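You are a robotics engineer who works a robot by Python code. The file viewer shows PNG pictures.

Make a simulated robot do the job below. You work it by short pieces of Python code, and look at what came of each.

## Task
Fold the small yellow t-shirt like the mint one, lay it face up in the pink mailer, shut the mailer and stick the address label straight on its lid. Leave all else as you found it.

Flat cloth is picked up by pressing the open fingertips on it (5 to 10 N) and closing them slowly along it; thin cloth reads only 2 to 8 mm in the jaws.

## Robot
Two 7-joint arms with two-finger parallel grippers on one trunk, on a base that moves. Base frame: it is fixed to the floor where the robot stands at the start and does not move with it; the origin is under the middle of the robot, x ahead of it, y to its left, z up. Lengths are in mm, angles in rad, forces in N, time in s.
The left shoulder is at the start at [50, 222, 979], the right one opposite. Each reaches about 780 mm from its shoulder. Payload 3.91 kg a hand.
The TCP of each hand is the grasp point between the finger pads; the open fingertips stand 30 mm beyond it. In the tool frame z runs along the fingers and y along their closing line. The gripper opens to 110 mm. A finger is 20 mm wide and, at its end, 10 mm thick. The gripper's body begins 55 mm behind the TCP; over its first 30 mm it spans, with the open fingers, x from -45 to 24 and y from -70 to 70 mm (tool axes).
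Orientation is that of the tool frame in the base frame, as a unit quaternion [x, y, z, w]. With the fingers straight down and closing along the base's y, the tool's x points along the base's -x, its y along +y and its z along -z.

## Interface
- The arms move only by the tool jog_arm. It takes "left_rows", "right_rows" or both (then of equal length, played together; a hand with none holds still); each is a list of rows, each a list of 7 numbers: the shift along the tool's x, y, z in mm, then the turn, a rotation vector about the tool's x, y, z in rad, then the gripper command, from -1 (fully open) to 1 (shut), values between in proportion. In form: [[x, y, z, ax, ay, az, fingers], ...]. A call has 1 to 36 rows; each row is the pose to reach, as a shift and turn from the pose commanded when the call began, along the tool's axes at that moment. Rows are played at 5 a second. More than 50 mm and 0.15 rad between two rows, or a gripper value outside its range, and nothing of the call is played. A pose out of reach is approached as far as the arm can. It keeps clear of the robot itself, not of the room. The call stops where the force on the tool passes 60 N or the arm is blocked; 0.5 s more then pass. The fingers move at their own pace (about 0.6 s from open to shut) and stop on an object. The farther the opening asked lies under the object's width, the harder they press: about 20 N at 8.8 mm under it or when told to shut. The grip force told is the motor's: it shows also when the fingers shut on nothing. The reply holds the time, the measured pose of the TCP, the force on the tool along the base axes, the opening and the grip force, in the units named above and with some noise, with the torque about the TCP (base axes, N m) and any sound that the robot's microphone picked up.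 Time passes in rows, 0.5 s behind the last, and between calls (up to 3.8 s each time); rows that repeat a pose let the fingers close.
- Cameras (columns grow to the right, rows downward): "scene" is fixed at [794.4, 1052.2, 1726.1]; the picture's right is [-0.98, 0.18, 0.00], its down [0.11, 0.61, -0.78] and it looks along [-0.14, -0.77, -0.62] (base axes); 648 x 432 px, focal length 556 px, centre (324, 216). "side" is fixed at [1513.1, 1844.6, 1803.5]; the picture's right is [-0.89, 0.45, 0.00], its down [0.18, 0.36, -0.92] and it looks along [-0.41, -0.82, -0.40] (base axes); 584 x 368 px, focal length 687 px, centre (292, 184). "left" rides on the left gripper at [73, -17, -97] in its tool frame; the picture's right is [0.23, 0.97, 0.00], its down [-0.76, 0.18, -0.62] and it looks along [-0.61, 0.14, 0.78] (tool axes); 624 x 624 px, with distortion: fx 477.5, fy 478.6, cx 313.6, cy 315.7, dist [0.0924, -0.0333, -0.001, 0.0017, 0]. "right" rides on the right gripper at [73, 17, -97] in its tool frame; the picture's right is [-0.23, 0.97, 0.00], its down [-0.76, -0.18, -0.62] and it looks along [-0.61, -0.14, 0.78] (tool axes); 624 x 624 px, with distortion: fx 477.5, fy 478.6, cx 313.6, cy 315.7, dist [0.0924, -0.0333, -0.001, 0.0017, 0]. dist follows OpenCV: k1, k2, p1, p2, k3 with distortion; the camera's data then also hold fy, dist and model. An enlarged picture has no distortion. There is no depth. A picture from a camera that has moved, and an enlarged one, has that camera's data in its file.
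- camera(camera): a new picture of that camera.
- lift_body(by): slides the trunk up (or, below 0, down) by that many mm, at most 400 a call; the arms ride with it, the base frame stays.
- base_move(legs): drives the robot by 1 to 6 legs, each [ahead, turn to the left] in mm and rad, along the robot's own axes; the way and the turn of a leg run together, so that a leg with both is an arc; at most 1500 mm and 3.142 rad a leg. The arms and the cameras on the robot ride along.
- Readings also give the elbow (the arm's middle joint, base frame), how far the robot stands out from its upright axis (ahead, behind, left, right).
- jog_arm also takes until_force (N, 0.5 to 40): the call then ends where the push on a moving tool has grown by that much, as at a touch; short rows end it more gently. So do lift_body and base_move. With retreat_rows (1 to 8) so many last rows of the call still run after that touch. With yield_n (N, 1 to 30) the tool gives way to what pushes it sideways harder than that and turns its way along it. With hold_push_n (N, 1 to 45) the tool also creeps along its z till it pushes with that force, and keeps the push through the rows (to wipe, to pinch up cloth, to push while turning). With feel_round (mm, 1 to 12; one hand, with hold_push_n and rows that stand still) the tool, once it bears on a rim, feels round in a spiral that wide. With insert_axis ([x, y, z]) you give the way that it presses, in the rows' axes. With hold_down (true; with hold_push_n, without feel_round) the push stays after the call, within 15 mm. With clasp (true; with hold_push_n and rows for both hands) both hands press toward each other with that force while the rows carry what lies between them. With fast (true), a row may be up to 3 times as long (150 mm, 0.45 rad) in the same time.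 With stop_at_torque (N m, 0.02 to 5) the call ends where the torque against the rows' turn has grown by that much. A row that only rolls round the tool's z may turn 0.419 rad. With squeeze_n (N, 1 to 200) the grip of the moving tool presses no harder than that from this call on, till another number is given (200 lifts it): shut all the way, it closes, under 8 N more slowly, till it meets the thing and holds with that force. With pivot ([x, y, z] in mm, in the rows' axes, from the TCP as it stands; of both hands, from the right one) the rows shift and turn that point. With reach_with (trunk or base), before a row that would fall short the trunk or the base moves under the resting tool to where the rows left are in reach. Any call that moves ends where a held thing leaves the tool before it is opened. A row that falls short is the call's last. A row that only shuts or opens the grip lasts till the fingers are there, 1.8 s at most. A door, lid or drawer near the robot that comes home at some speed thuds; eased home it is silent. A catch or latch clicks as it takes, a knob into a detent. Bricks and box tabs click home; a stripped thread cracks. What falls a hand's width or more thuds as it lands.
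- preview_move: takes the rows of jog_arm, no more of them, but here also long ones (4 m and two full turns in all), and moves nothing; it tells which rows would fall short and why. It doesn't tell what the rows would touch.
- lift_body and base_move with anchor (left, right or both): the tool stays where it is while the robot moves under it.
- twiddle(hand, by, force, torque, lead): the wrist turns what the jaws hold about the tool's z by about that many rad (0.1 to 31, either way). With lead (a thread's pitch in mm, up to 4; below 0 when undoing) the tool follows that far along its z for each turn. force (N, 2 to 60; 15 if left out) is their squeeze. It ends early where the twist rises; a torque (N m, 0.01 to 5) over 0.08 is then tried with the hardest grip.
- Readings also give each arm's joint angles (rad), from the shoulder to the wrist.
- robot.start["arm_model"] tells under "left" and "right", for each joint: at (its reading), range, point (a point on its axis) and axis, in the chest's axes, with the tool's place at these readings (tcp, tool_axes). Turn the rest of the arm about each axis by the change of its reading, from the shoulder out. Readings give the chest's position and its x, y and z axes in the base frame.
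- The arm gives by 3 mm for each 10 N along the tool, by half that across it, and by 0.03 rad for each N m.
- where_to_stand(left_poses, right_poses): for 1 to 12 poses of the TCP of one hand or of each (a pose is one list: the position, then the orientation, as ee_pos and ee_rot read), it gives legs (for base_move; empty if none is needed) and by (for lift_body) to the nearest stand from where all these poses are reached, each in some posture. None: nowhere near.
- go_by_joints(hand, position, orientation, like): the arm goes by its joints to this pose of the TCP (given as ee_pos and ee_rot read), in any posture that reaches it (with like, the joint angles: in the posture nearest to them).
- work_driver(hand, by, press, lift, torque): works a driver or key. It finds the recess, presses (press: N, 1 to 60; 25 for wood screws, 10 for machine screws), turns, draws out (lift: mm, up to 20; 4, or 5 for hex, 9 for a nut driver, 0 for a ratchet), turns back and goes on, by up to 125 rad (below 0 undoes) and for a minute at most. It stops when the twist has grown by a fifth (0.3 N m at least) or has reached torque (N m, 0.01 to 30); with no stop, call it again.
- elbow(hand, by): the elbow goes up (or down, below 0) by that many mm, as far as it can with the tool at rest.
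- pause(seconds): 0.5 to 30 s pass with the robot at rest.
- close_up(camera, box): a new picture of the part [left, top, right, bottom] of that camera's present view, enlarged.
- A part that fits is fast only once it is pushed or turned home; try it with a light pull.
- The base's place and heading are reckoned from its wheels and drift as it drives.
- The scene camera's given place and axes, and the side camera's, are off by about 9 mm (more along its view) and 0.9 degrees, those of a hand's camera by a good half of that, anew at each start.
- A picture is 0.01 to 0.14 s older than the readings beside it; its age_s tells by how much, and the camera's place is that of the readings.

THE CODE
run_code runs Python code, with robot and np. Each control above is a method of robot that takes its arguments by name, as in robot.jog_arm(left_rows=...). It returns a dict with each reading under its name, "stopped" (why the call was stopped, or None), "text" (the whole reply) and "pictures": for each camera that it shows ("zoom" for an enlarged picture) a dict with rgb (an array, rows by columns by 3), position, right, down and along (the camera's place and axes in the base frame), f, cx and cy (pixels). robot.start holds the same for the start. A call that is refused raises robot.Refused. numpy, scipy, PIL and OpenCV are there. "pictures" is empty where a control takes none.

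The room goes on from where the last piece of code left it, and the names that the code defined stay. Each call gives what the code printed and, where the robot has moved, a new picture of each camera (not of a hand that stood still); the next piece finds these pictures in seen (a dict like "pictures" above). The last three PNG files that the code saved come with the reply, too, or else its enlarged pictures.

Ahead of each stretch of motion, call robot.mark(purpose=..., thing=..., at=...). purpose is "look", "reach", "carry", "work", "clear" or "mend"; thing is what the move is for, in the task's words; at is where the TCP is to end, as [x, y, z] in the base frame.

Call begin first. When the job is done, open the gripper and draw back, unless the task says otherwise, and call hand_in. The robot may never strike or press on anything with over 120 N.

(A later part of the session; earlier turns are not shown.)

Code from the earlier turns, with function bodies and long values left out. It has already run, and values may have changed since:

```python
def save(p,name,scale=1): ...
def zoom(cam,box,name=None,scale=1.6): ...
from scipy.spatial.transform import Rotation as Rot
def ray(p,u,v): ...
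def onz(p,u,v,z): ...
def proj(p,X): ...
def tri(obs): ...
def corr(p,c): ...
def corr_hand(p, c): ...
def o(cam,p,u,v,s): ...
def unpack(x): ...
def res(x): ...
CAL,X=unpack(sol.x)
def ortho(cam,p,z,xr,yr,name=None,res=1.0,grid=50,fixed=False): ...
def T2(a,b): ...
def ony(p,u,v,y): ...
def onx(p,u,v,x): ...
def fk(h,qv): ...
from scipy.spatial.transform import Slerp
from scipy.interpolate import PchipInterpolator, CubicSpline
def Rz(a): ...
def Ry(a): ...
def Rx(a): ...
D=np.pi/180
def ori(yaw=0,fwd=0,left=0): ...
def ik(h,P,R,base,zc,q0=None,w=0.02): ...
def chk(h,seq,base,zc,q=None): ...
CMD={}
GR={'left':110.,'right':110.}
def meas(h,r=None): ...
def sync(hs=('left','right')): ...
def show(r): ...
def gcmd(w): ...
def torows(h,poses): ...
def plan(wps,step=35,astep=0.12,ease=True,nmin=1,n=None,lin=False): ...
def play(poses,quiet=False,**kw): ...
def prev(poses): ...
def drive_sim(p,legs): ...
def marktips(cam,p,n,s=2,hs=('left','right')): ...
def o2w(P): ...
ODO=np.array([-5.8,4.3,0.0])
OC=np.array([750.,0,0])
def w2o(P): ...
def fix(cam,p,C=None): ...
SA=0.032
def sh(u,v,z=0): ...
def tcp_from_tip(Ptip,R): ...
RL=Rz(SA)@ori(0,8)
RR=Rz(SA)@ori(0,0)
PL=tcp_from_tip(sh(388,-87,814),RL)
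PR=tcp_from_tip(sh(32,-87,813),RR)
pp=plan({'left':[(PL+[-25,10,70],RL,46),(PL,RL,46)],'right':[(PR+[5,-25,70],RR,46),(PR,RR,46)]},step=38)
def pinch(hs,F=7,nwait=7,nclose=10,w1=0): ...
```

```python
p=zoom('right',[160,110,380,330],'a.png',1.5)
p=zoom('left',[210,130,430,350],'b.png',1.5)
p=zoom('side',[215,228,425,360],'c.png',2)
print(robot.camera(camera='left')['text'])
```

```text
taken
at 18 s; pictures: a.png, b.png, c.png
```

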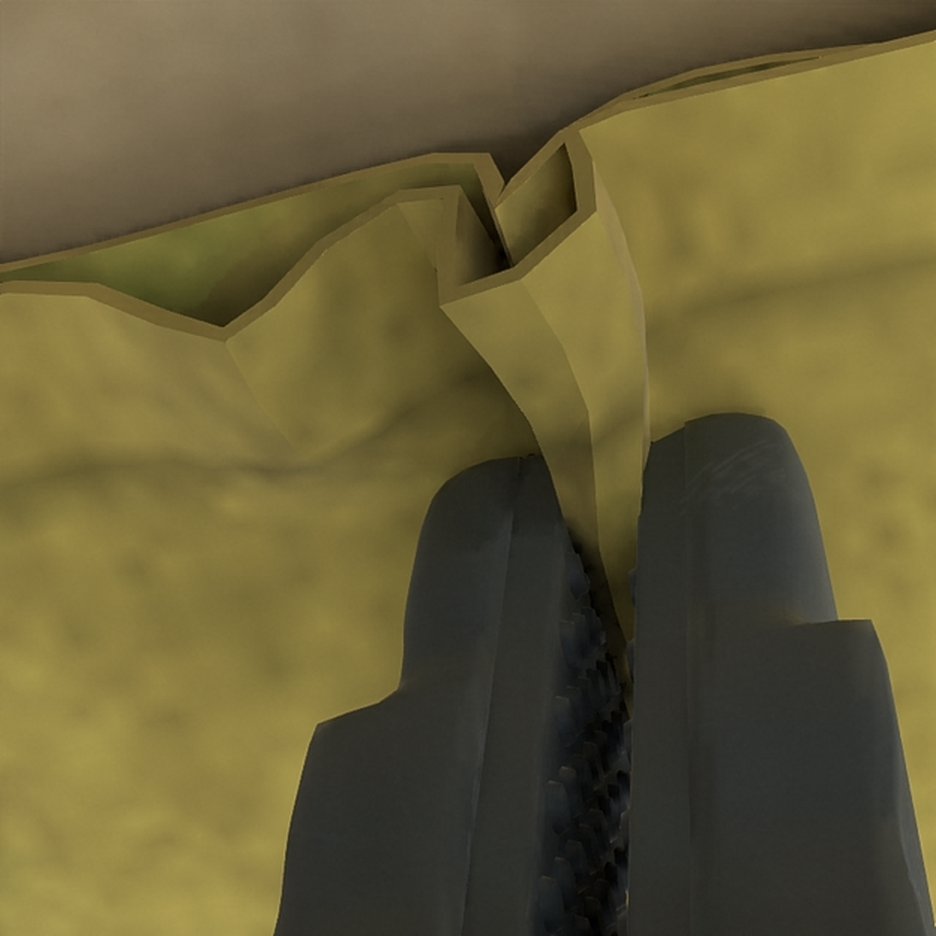

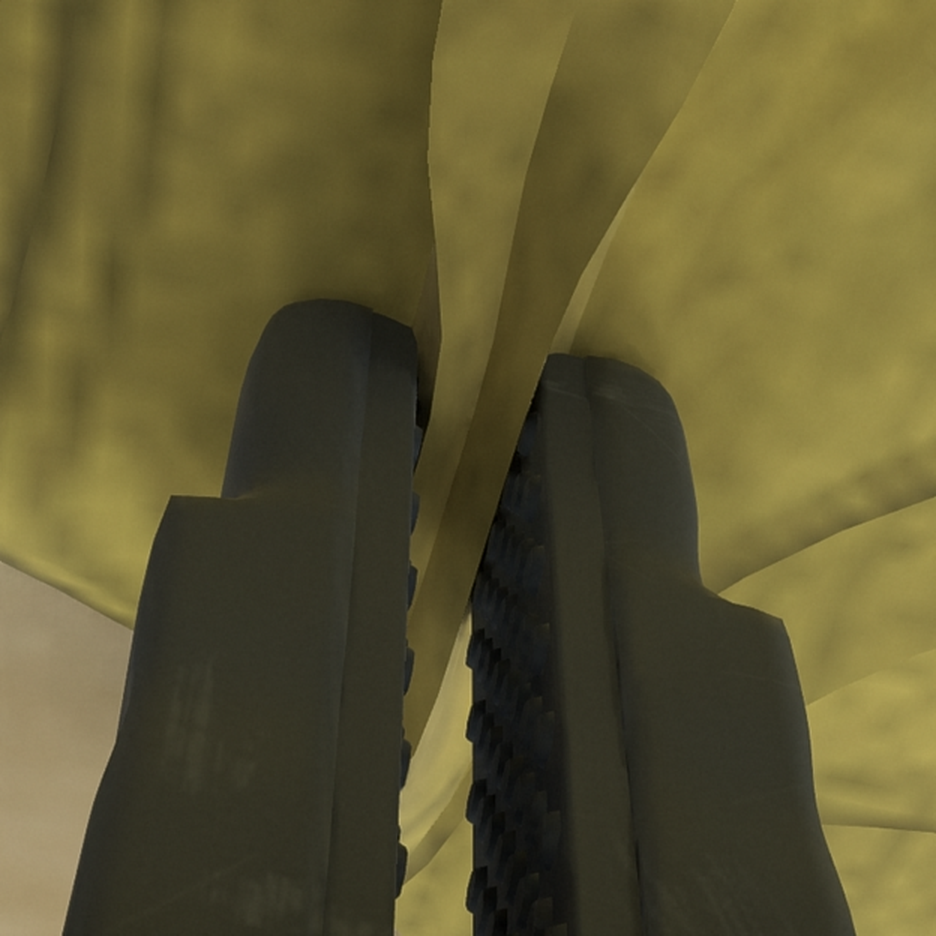

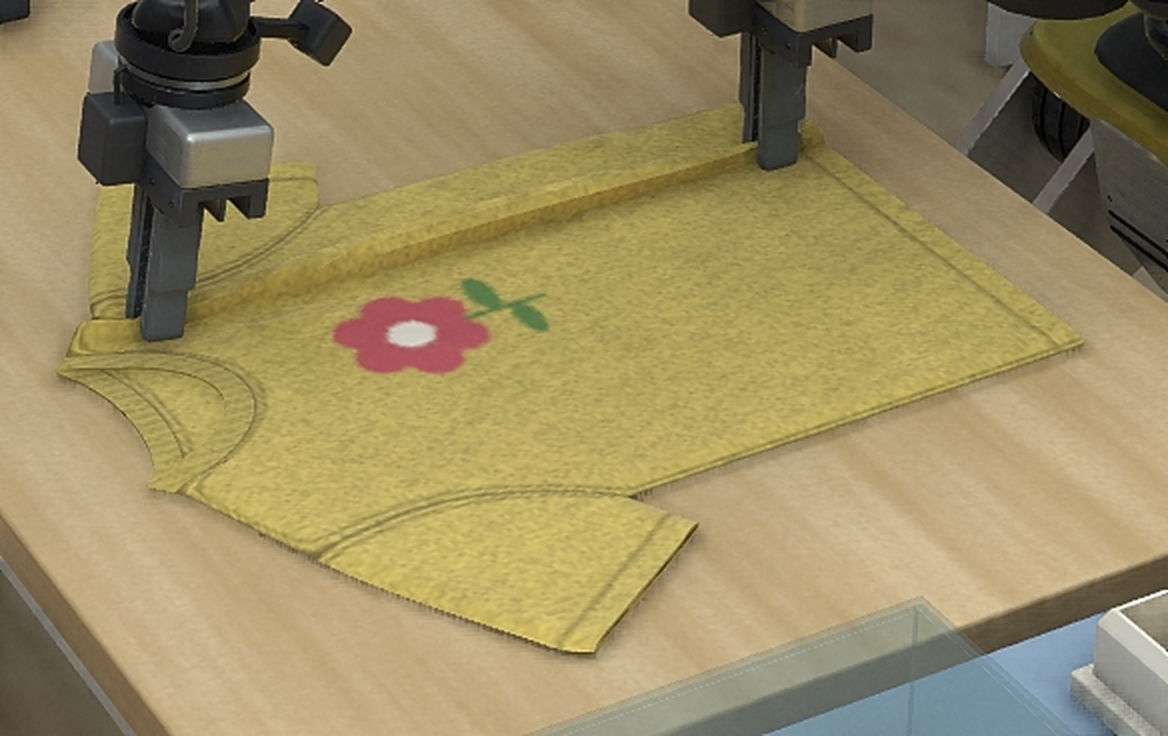

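```python
PL0=CMD['left'][0].copy(); PR0=CMD['right'][0].copy()
robot.mark(purpose='work',thing='yellow t-shirt',at=[902,361,905])
pp=plan({'left':[(PL0+[0,10,72],RL,0)],'right':[(PR0+[-1,10,72],RR,0)]},step=16)
for h in pp: pp[h]=[(CMD[h][0],CMD[h][1],0)]*2+pp[h]
r=play(pp)
```

```text
t 20.5 stopped: None
left [902.5 359.9 900.4] F [1.3 0.2 0.6] w 6.6 gf 5.1 q [1.91, -0.0, -2.06, 0.59, 2.09, -1.48, 0.53]
right [547.7 348.7 900.9] F [-0.6  1.3 -1.5] w 3.6 gf 19.7 q [2.43, -0.03, -1.87, 1.87, 2.4, -1.14, 1.55]
  | left joints allow a turn about the tool's z of: [3.491, -2.443]
  | right joints allow a turn about the tool's z of: [1.745, -4.887]
  | robot x, y, heading: [285.9, 271.4, 0.022]
  | chest position: [287.8, 271.8, 978.6]
at 21 s; pictures: scene, right, left, side
```

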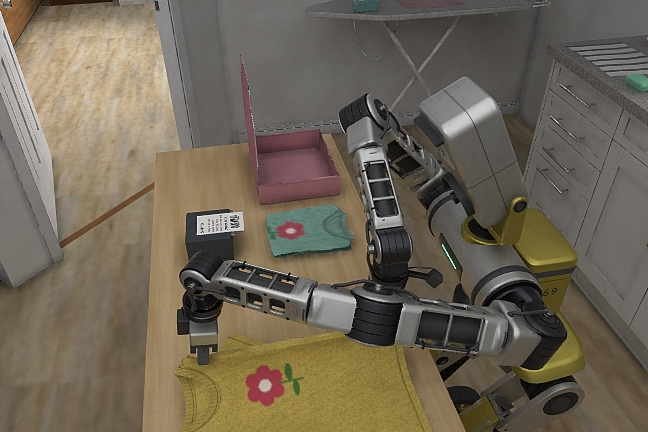

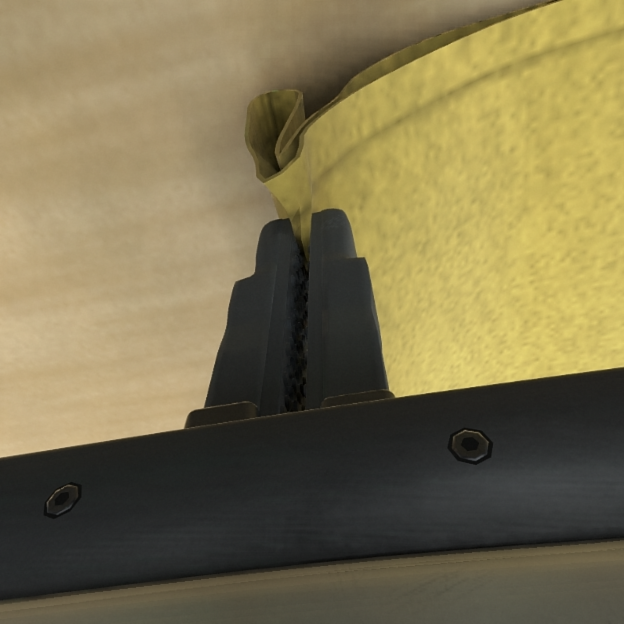

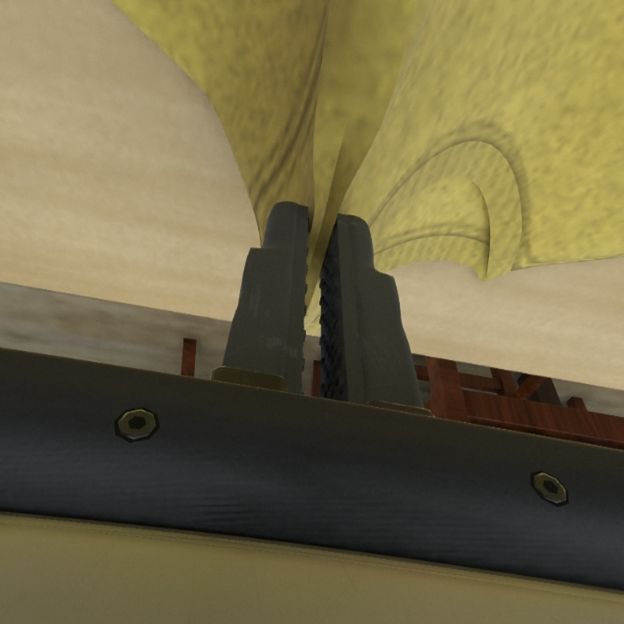

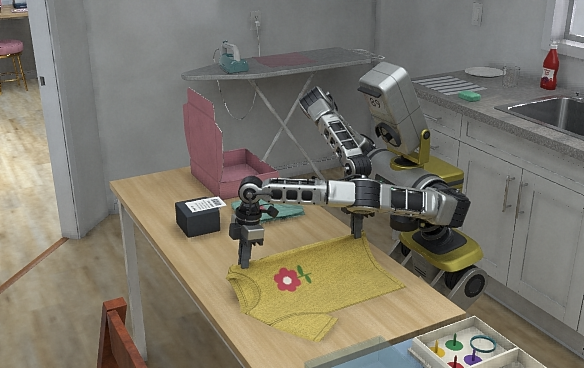

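```python
robot.mark(purpose='work',thing='yellow t-shirt',at=[902,360,1080])
r=show(robot.lift_body(by=180)); sync()
```

```text
t 23.8 stopped: None
left [ 902.7  360.5 1078.8] F [ 0.5 -0.1  1.4] w 6.6 gf 5.0 q [1.92, -0.0, -2.1, 0.6, 2.13, -1.47, 0.52]
right [ 548.1  349.2 1079.6] F [-0.4  0.3 -3. ] w 3.6 gf 20.1 q [2.42, -0.03, -1.87, 1.87, 2.39, -1.13, 1.56]
  | robot x, y, heading: [285.9, 271.4, 0.022]
  | chest position: [287.9, 271.7, 1159.1]
at 24 s; pictures: scene, right, left, side
```

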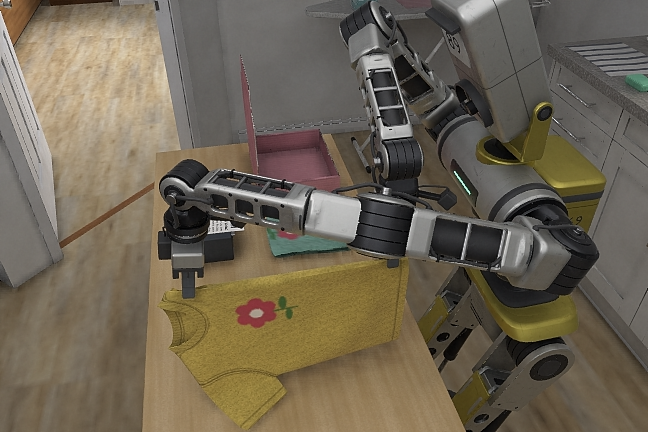

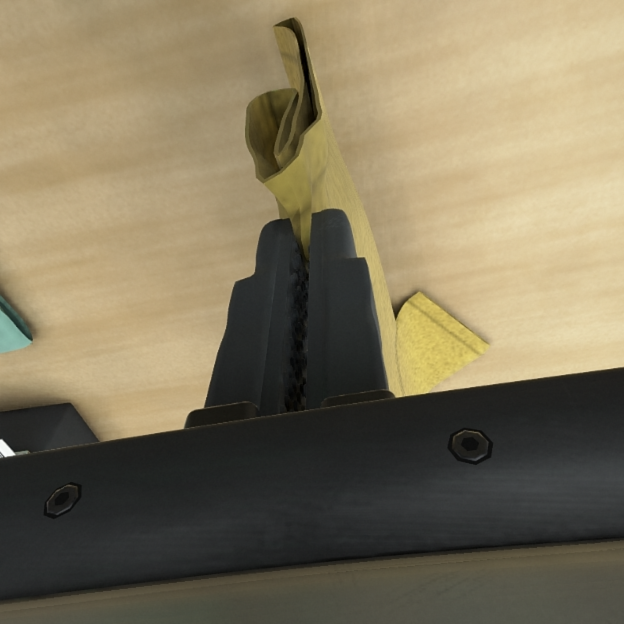

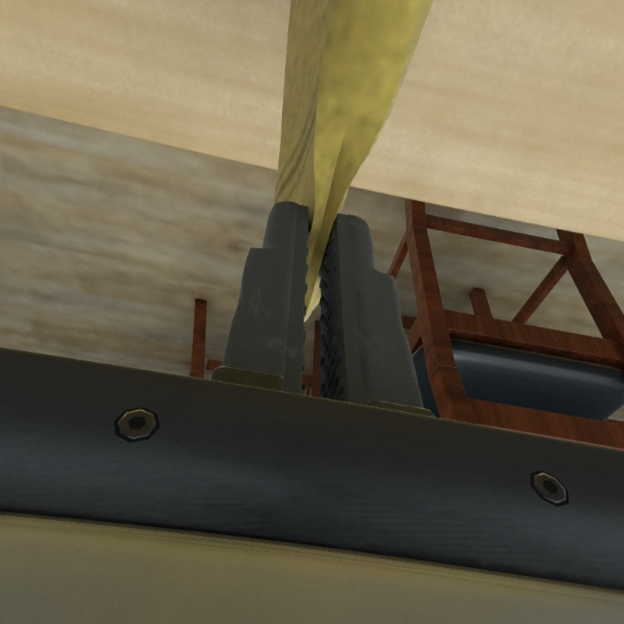

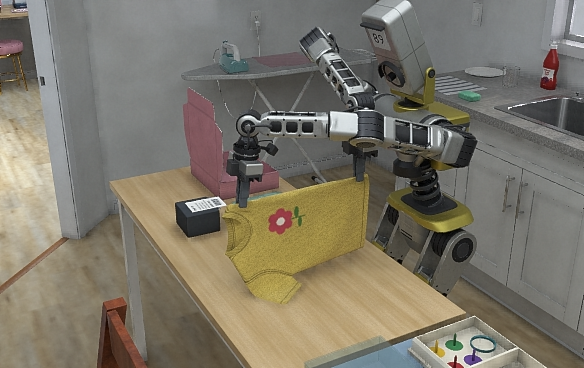

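```python
def tip(h,src=None):
    P,R=(src or CMD)[h]; return P+R@[0,0,30]
def rigid_path(keys,step=35,astep=0.11,hs=('left','right'),C0=None,ease=True):
    """keys: list of (centre, Rworld) for a rigid move of the hands about C0; sampled smooth"""
    C0=np.mean([tip(h) for h in hs],0) if C0 is None else np.array(C0,float)
    Cs=np.array([C0]+[k[0] for k in keys],float); Rs=Rot.from_matrix([np.eye(3)]+[k[1] for k in keys])
    t=np.r_[0,np.cumsum(np.linalg.norm(np.diff(Cs,axis=0),axis=1)+120*np.array([(Rs[i].inv()*Rs[i+1]).magnitude() for i in range(len(keys))]))]
    tt=np.linspace(0,t[-1],600); Ci=PchipInterpolator(t,Cs)(tt); Ri=Slerp(t,Rs)(tt).as_matrix()
    P={h:Ci+Ri@(CMD[h][0]-C0) for h in hs}
    ds=np.max([np.linalg.norm(np.diff(P[h],axis=0),axis=1)/step for h in hs]+[Rot.from_matrix(np.transpose(Ri[:-1],(0,2,1))@Ri[1:]).magnitude()/astep],axis=0)
    s=np.r_[0,np.cumsum(ds)]; N=int(np.ceil(s[-1]))+(3 if ease else 0)
    v=np.minimum(1,np.minimum(np.arange(1,N+1),np.arange(N,0,-1))/3.5) if ease else np.ones(N)
    idx=np.clip(np.searchsorted(s,np.cumsum(v)/v.sum()*s[-1]-1e-9),0,599)
    return {h:[(P[h][i],Ri[i]@CMD[h][1],GR[h]) for i in idx] for h in hs}
print(tip('left'),tip('right'))
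dv=tip('left')-tip('right'); a0=np.arctan2(dv[1],dv[0]); print(a0,np.linalg.norm(dv))
TA=0.026
def Rlay(yaw,tilt): return Rz(yaw)@Rx(tilt*D)@Rz(-a0)   # tilt>0: fingers point to the ridge's left; we want its right (+x after the turn)
Y=np.pi/2+TA
keys=[([745,350,1125],Rlay(a0+0.2,0)),([830,315,1150],Rlay(0.9,-12)),([935,298,1148],Rlay(Y-0.05,-25)),([965,297,1140],Rlay(Y,-28))]
p1=rigid_path(keys,step=36)
prev(p1)
keys2=keys+[([925,296,1108],Rlay(Y,-29)),([780,292,970],Rlay(Y,-33)),([655,289,850],Rlay(Y,-36)),([615,288,820],Rlay(Y,-38))]
p2=rigid_path(keys2,step=36)
prev(p2)
print(p2['left'][-1][0],p2['left'][-1][1][:,2],p2['right'][-1][0])
```

```text
[ 906.6  360.7 1049.1] [ 547.9  349.1 1049.6]
0.03230657380250394 358.97402448320366
rows 20 left hand would fall short: row 4, 5, 6, 7, 8, 9, 10, 11 (row 4: the arm is stretched; short by 23.0 mm and 0.07 rad; another posture of the arm reaches the last pose; with reach_with the robot looks for a place from which the rows are in reach)
rows 33 left hand would fall short: row 4, 5, 6, 7, 8, 9, 10 (row 4: the arm is stretched; short by 24.0 mm and 0.087 rad; another posture of the arm reaches the last pose; with reach_with the robot looks for a place from which the rows are in reach)
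[592.3 463.  843.2] [ 0.6  0.1 -0.8] [600.9 108.3 843.8]
at 25 s; pictures: scene, side
```

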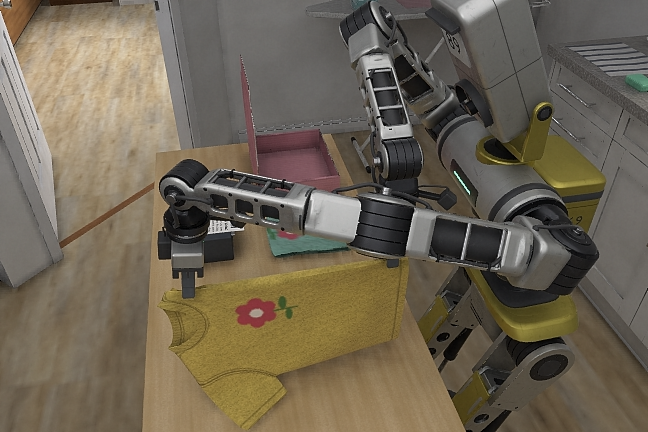

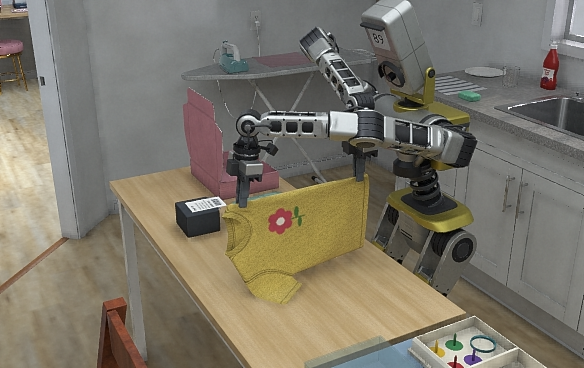

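```python
keys=[([712,338,1118],Rlay(0.28,-3)),([765,315,1146],Rlay(0.9,-16)),([875,302,1148],Rlay(1.42,-27)),([955,300,1138],Rlay(Y,-31))]
p1=rigid_path(keys,step=36)
prev(p1)
keys2=keys+[([920,299,1108],Rlay(Y,-31)),([780,296,970],Rlay(Y,-33)),([655,293,850],Rlay(Y,-36)),([615,292,820],Rlay(Y,-38))]
p2=rigid_path(keys2,step=36)
prev(p2)
```

```text
rows 21 every row is in reach
rows 34 every row is in reach
at 25 s; pictures: scene, side
```

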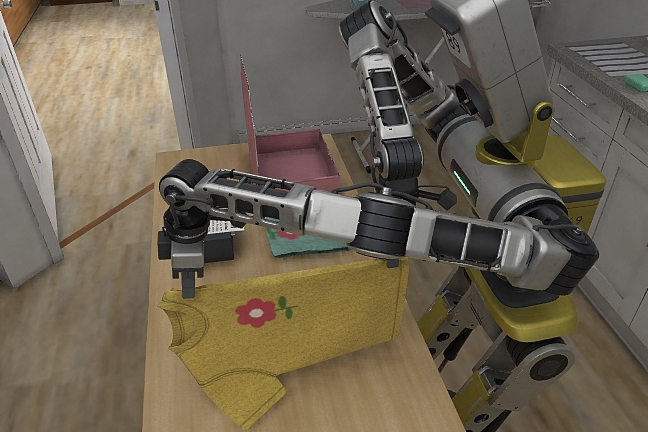

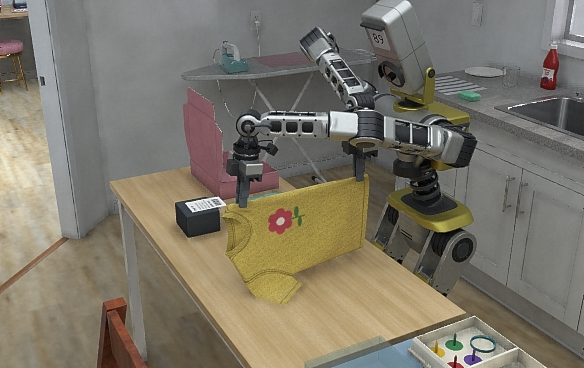

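```python
robot.mark(purpose='work',thing='yellow t-shirt',at=[float(v) for v in p1['left'][-1][0]])
r=play(p1)
```

```text
t 29.3 stopped: None
left [ 934.3  475.5 1163.9] F [ 1.  -1.8 -0.1] w 6.3 gf 4.2 q [2.15, 0.31, -2.15, 1.0, 1.82, -1.2, 2.21]
right [ 942.6  120.8 1164.7] F [-1.7  0.8 -1.8] w 3.6 gf 20.5 q [2.0, 0.37, -1.81, 1.0, 1.63, -1.29, -0.94]
  | left joints allow a turn about the tool's z of: [5.236, -0.873]
  | right joints allow a turn about the tool's z of: [4.014, -1.92]
  | robot x, y, heading: [285.9, 271.4, 0.022]
  | chest position: [287.8, 271.9, 1159.2]
at 29 s; pictures: scene, right, left, side
```

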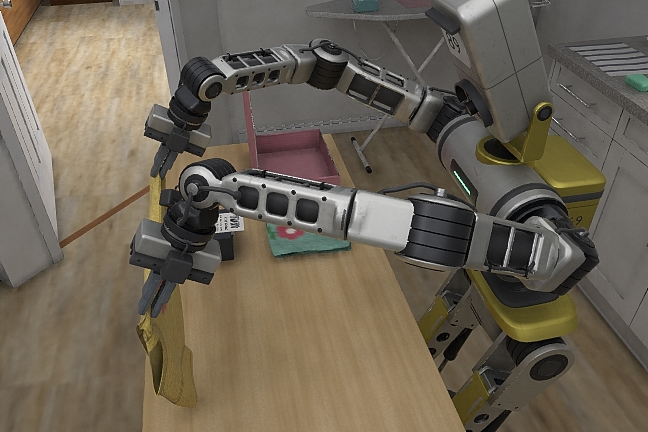

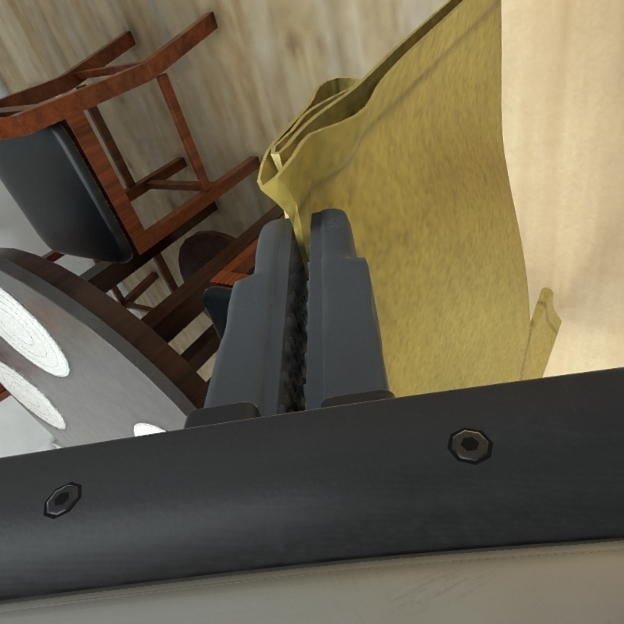

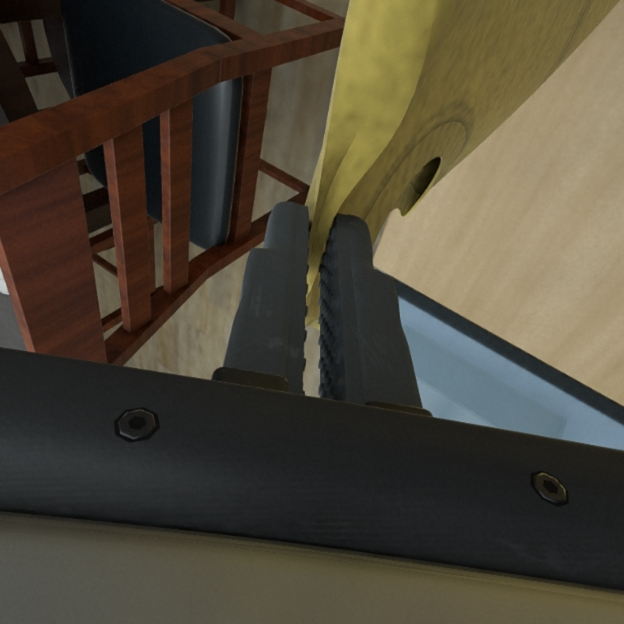

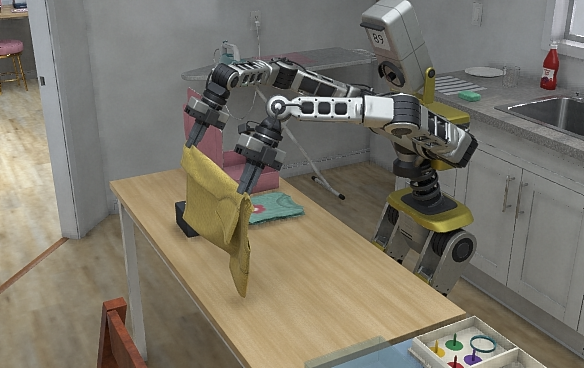

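```python
pa=zoom('side',[150,130,320,320],'a.png',2)
pb=zoom('scene',[100,270,260,432],'b.png',2)
print(tri([(fix('side',seen['side']),243,297),(fix('scene',seen['scene']),193,407)]))
```

```text
(array([933.6, 423.4, 820.6]), [1.3, 1.3])
at 31 s; pictures: a.png, b.png
```

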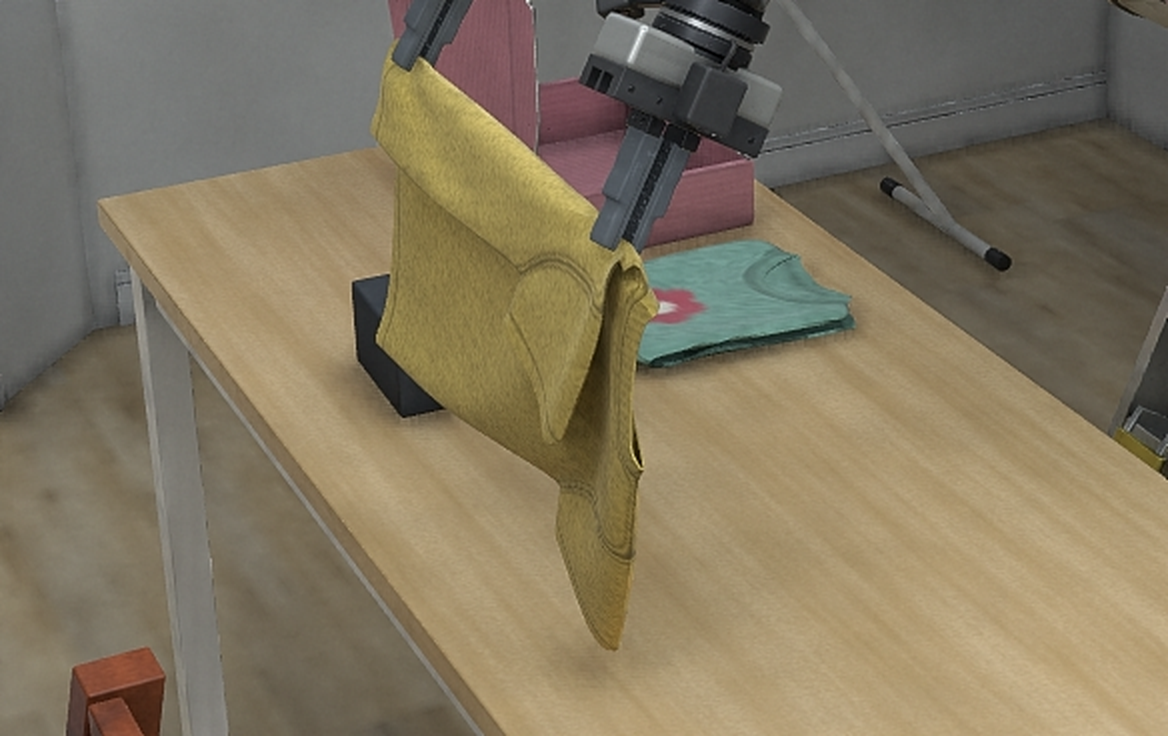

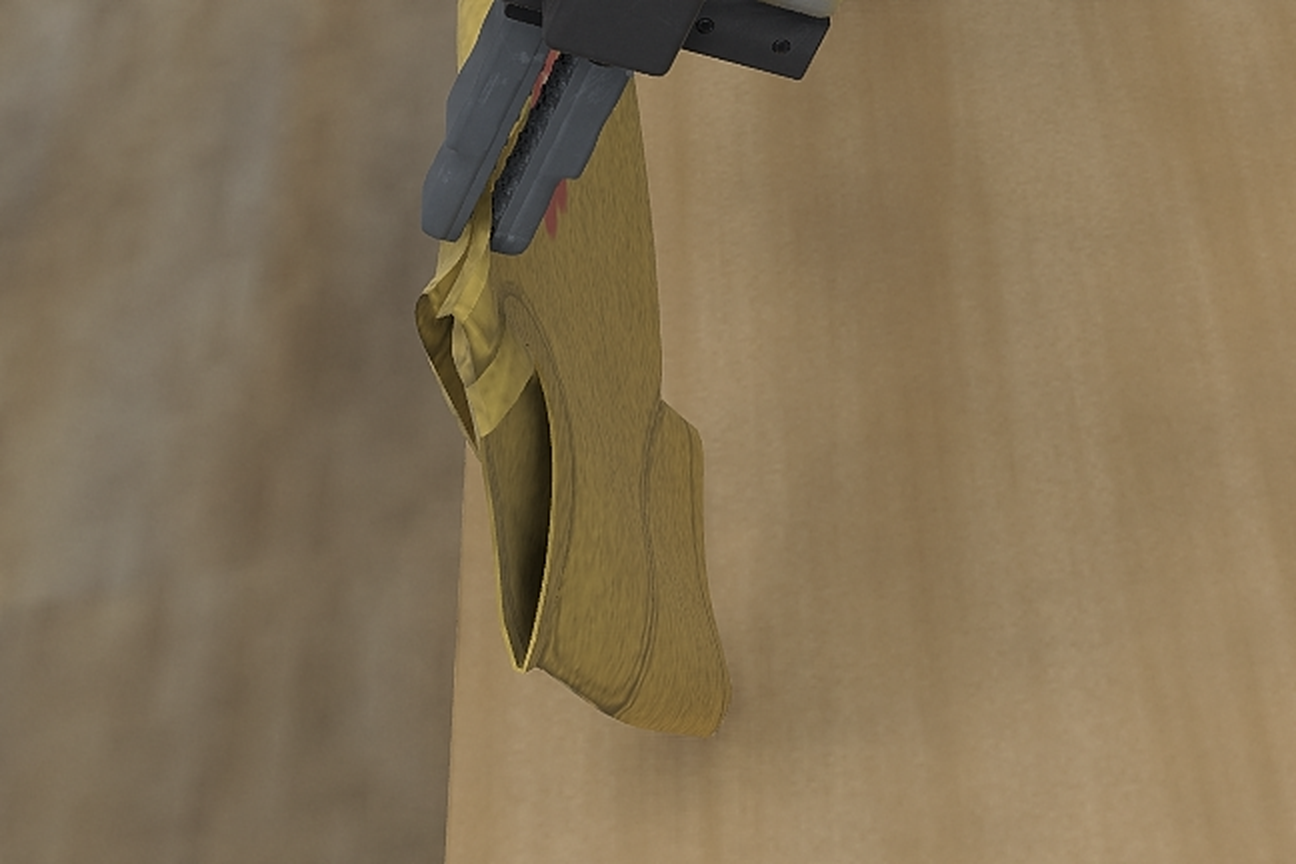

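```python
def Rt(d): return Rz(TA)@Ry(-d*D)@Rz(-TA)
keys=[([948,300,1120],Rt(0)),([912,299,1100],Rt(0)),([858,298,1055],Rt(1)),([760,296,962],Rt(3)),([662,293,864],Rt(6)),([612,292,821],Rt(8))]
p2=rigid_path(keys,step=22)
robot.mark(purpose='work',thing='yellow t-shirt',at=[float(v) for v in p2['left'][-1][0]])
prev(p2)
r=play(p2)
```

```text
rows 25 every row is in reach
t 36.7 stopped: None
left [589.  465.4 844.7] F [ 1.2 -2.6 -0.1] w 6.3 gf 3.8 q [0.48, 0.92, -1.35, 2.49, -0.05, -1.69, 3.01]
right [597.2 113.2 845.3] F [-0.5  0.8 -0.4] w 3.6 gf 20.3 q [1.28, 0.82, -2.2, 2.5, 0.1, -1.53, 0.4]
  | left joints allow a turn about the tool's z of: [6.283, -1.047]
  | right joints allow a turn about the tool's z of: [4.189, -3.665]
  | robot x, y, heading: [285.9, 271.4, 0.022]
  | chest position: [287.8, 271.7, 1159.6]
at 37 s; pictures: scene, right, left, side
```

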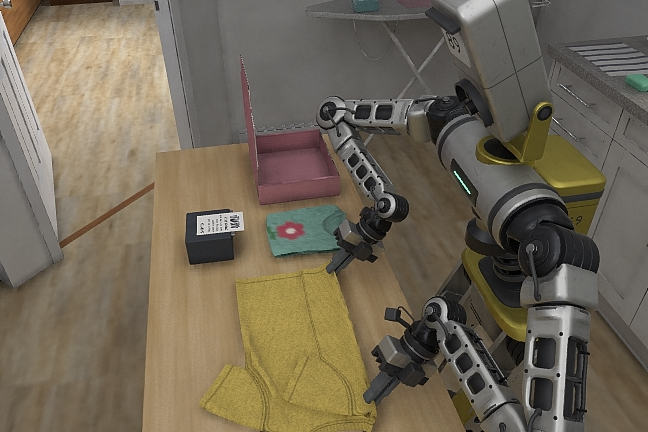

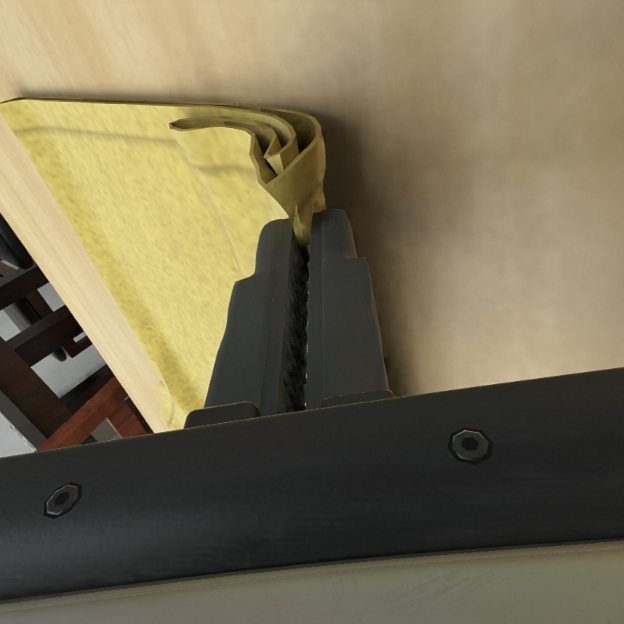

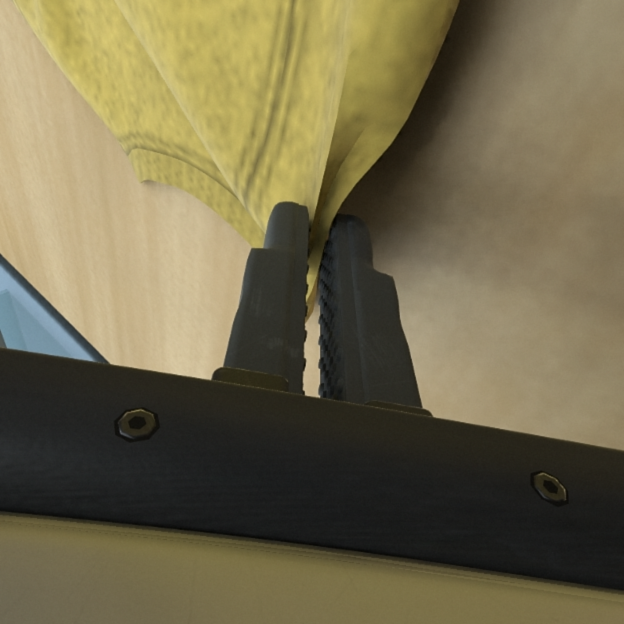

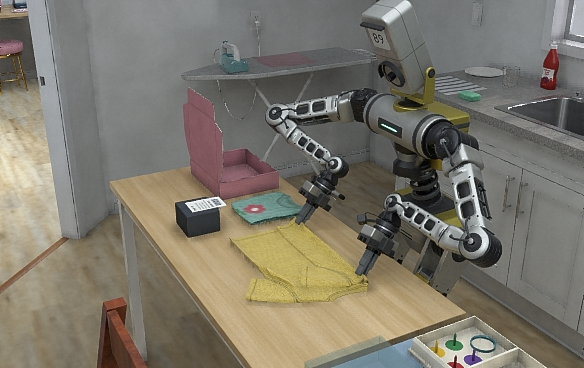

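```python
wp={}
for h in('left','right'):
    T=tip(h); R=CMD[h][1]
    def at(dT,dt,w,R=R,T=T):
        Rn=Rt(dt)@R; return (tcp_from_tip(T+dT,Rn),Rn,w)
    wp[h]=[at([-24,0,10],-9,24),at([-22,0,45],-16,30),at([25,0,110],-24,40)]
pp=plan(wp,step=22)
for h in pp: pp[h]=[(CMD[h][0],CMD[h][1],22)]*3+[(P,R,max(w,22)) for P,R,w in pp[h]]
prev(pp)
robot.mark(purpose='clear',thing='yellow t-shirt',at=[float(v) for v in pp['left'][-1][0]])
r=play(pp)
```

```text
rows 11 left hand would fall short: row 5, 6, 7, 8, 9, 10, 11 (row 5: joint 4, 7 at its end (1 is at the shoulder); short by 16.0 mm and 0.105 rad; another posture of the arm reaches the last pose; with reach_with the robot looks for a place from which the rows are in reach)
right hand would fall short: row 4, 5, 6, 7, 8, 9, 10, 11 (row 4: joint 4 at its end (1 is at the shoulder); short by 6.0 mm and 0.017 rad; another posture of the arm reaches the last pose; with reach_with the robot looks for a place from which the rows are in reach)
t 38.5 stopped: None
left [580.2 464.5 845.2] F [ 1.9 -0.8 -0.5] w 22.2 gf 0.1 q [0.44, 0.91, -1.31, 2.51, -0.01, -1.72, 2.98]
right [592.6 114.  845.3] F [ 0.7  1.5 -1.8] w 21.6 gf 0.0 q [1.28, 0.82, -2.19, 2.51, 0.13, -1.53, 0.4]
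  | right hand out of reach, approached as far as the arm can: row 4 (row 4: joint 4 at its end (1 is at the shoulder); short by 6.0 mm and 0.017 rad)
  | left joints allow a turn about the tool's z of: [0.0, 0.0]
  | right joints allow a turn about the tool's z of: [4.189, -3.665]
  | robot x, y, heading: [285.9, 271.4, 0.022]
  | chest position: [287.8, 271.8, 1159.4]
at 38 s; pictures: scene, right, left, side
```

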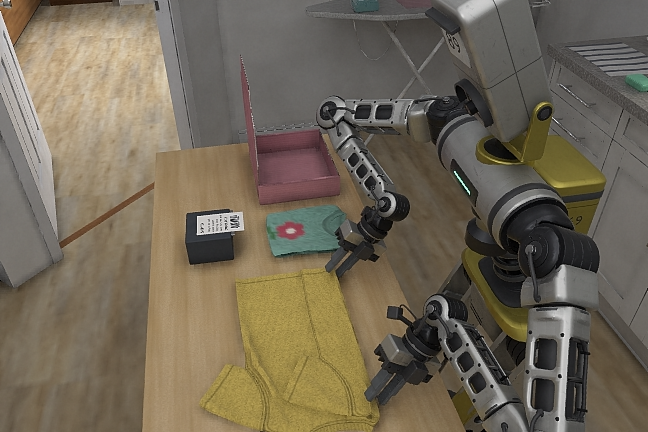

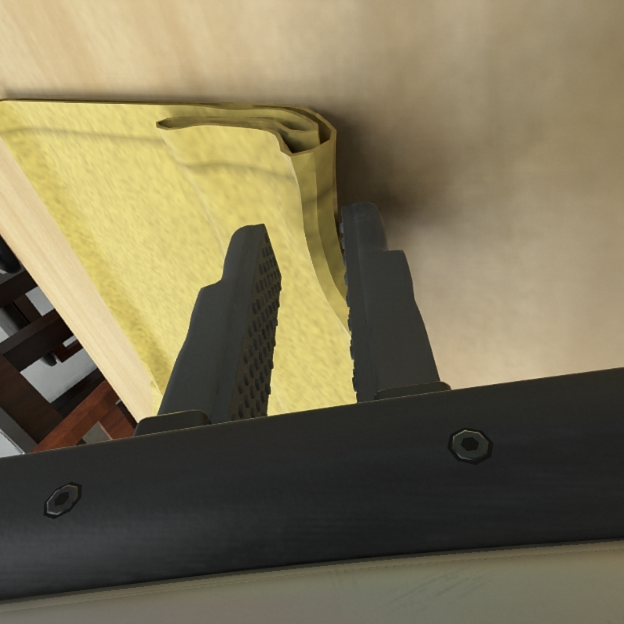

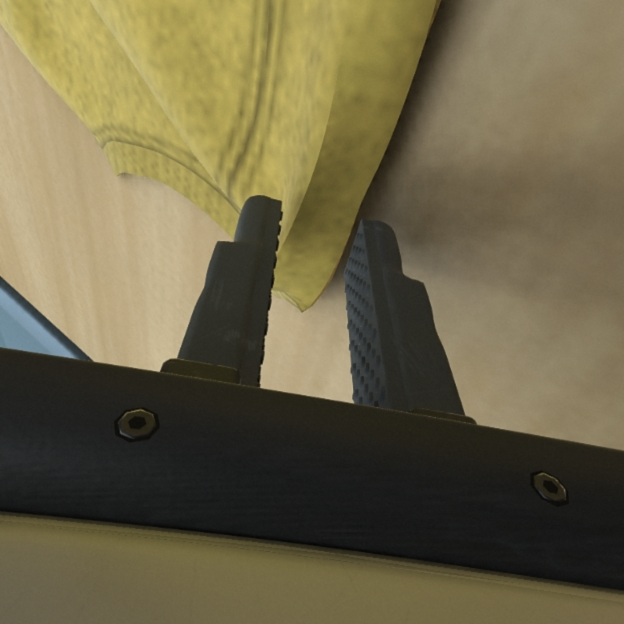

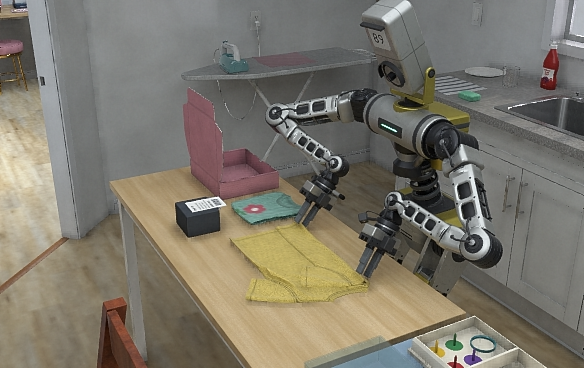

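```python
sync()
ps=zoom('scene',[185,255,405,432],'c.png',2)
pd=zoom('side',[220,205,390,315])
ortho('scene',ps,806,(560,1000),(30,600),'a.png',res=.55)
ortho('side',pd,806,(560,1000),(30,600),'b.png',res=.55)
print(tip('left'),tip('right'))
```

```text
[597.7 469.  821.2] [611.1 114.4 821.7]
at 38 s; pictures: c.png, a.png, b.png
```

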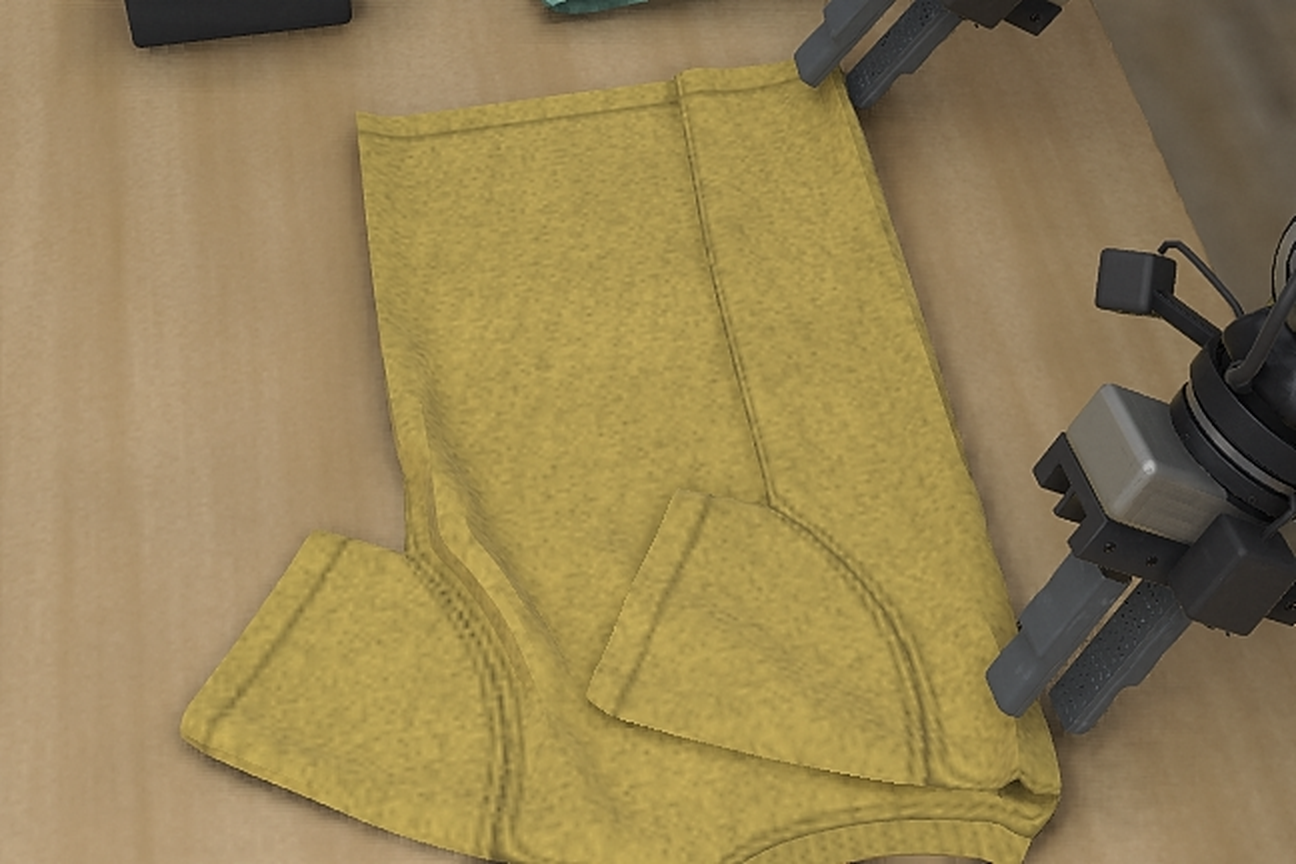

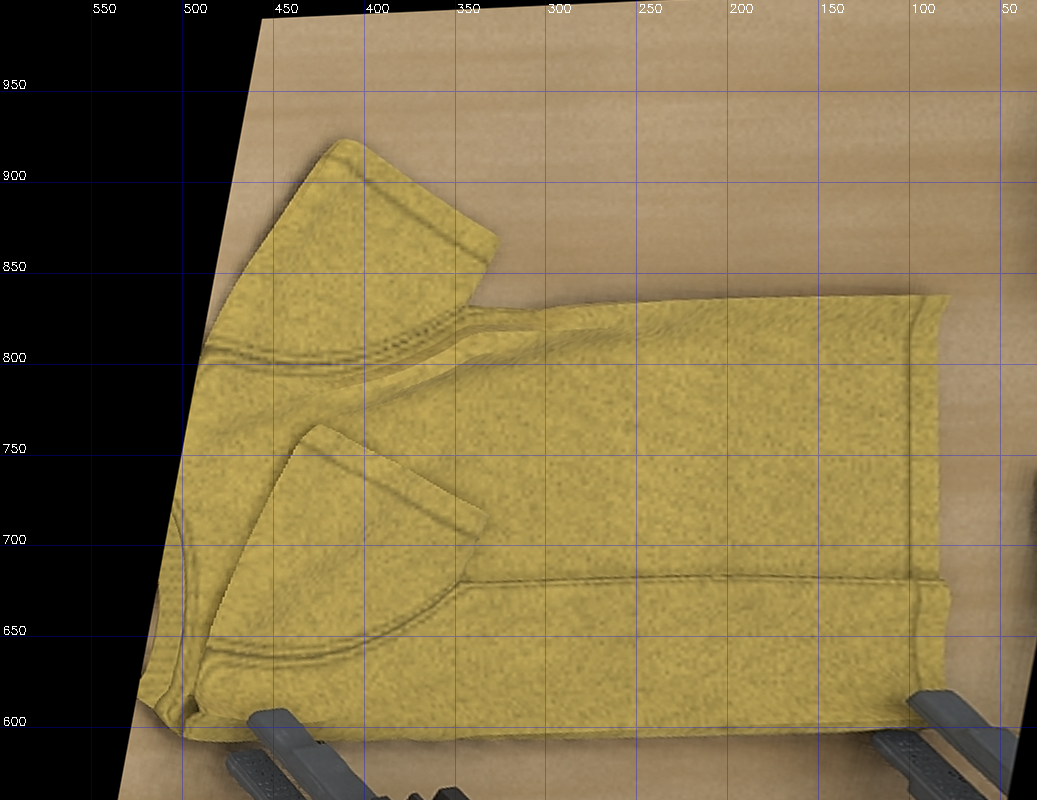

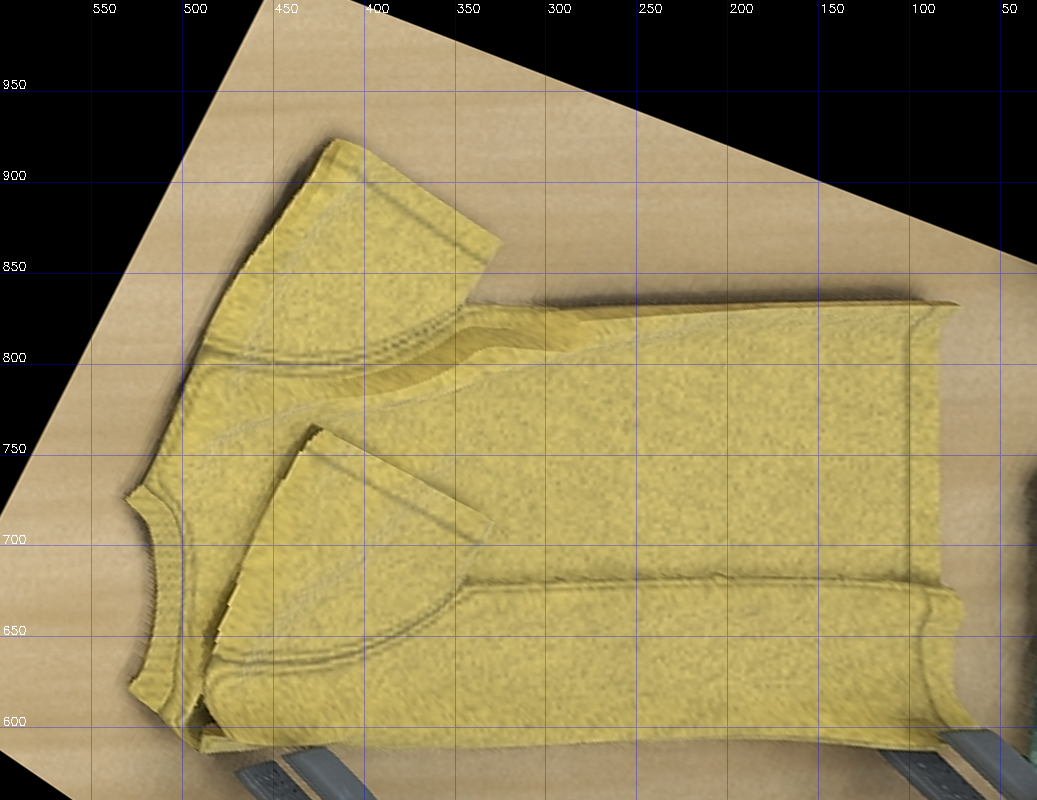

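```python
RV=Rz(TA)@ori(90)
wp={}
for h,Tend in(('left',[884,392,915]),('right',[826,112,915])):
    T=tip(h); R=CMD[h][1]
    def at(dT,dt,w,R=R,T=T):
        Rn=Rt(dt)@R; return (tcp_from_tip(T+dT,Rn),Rn,w)
    wp[h]=[at([-3,0,16],-16,22),at([25,0,52],-26,26),(tcp_from_tip((T+Tend)/2+[0,0,45],RV),RV,32),(tcp_from_tip(Tend,RV),RV,36)]
pp=plan(wp,step=36,astep=.1)
prev(pp)
```

```text
rows 15 every row is in reach
at 38 s; pictures: scene, side
```

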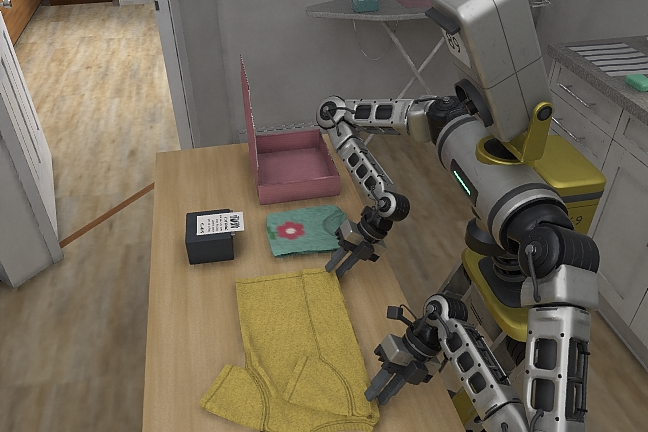

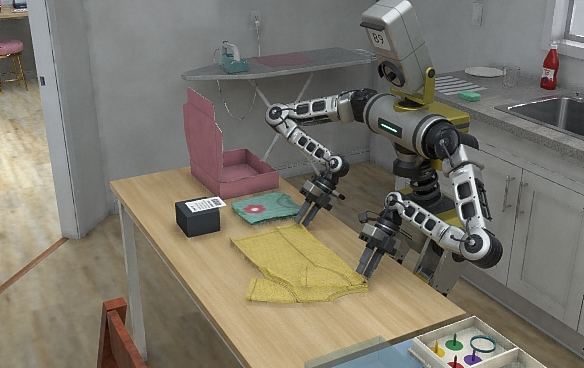

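```python
robot.mark(purpose='reach',thing='yellow t-shirt',at=[float(v) for v in pp['left'][-1][0]])
r=play(pp)
```

```text
t 41.9 stopped: None
left [883.1 393.1 946.2] F [ 1.4 -2.3 -0.4] w 33.9 gf 0.1 q [1.38, 0.12, -1.14, 0.73, 1.14, -1.69, 2.12]
right [826.7 111.4 945. ] F [-1.6  0.6 -0.3] w 33.9 gf 0.2 q [1.63, 0.53, -1.76, 1.3, 1.66, -1.44, -0.81]
  | left joints allow a turn about the tool's z of: [5.061, -0.873]
  | right joints allow a turn about the tool's z of: [3.84, -2.094]
  | robot x, y, heading: [285.9, 271.4, 0.022]
  | chest position: [287.7, 271.8, 1159.9]
at 42 s; pictures: scene, right, left, side
```

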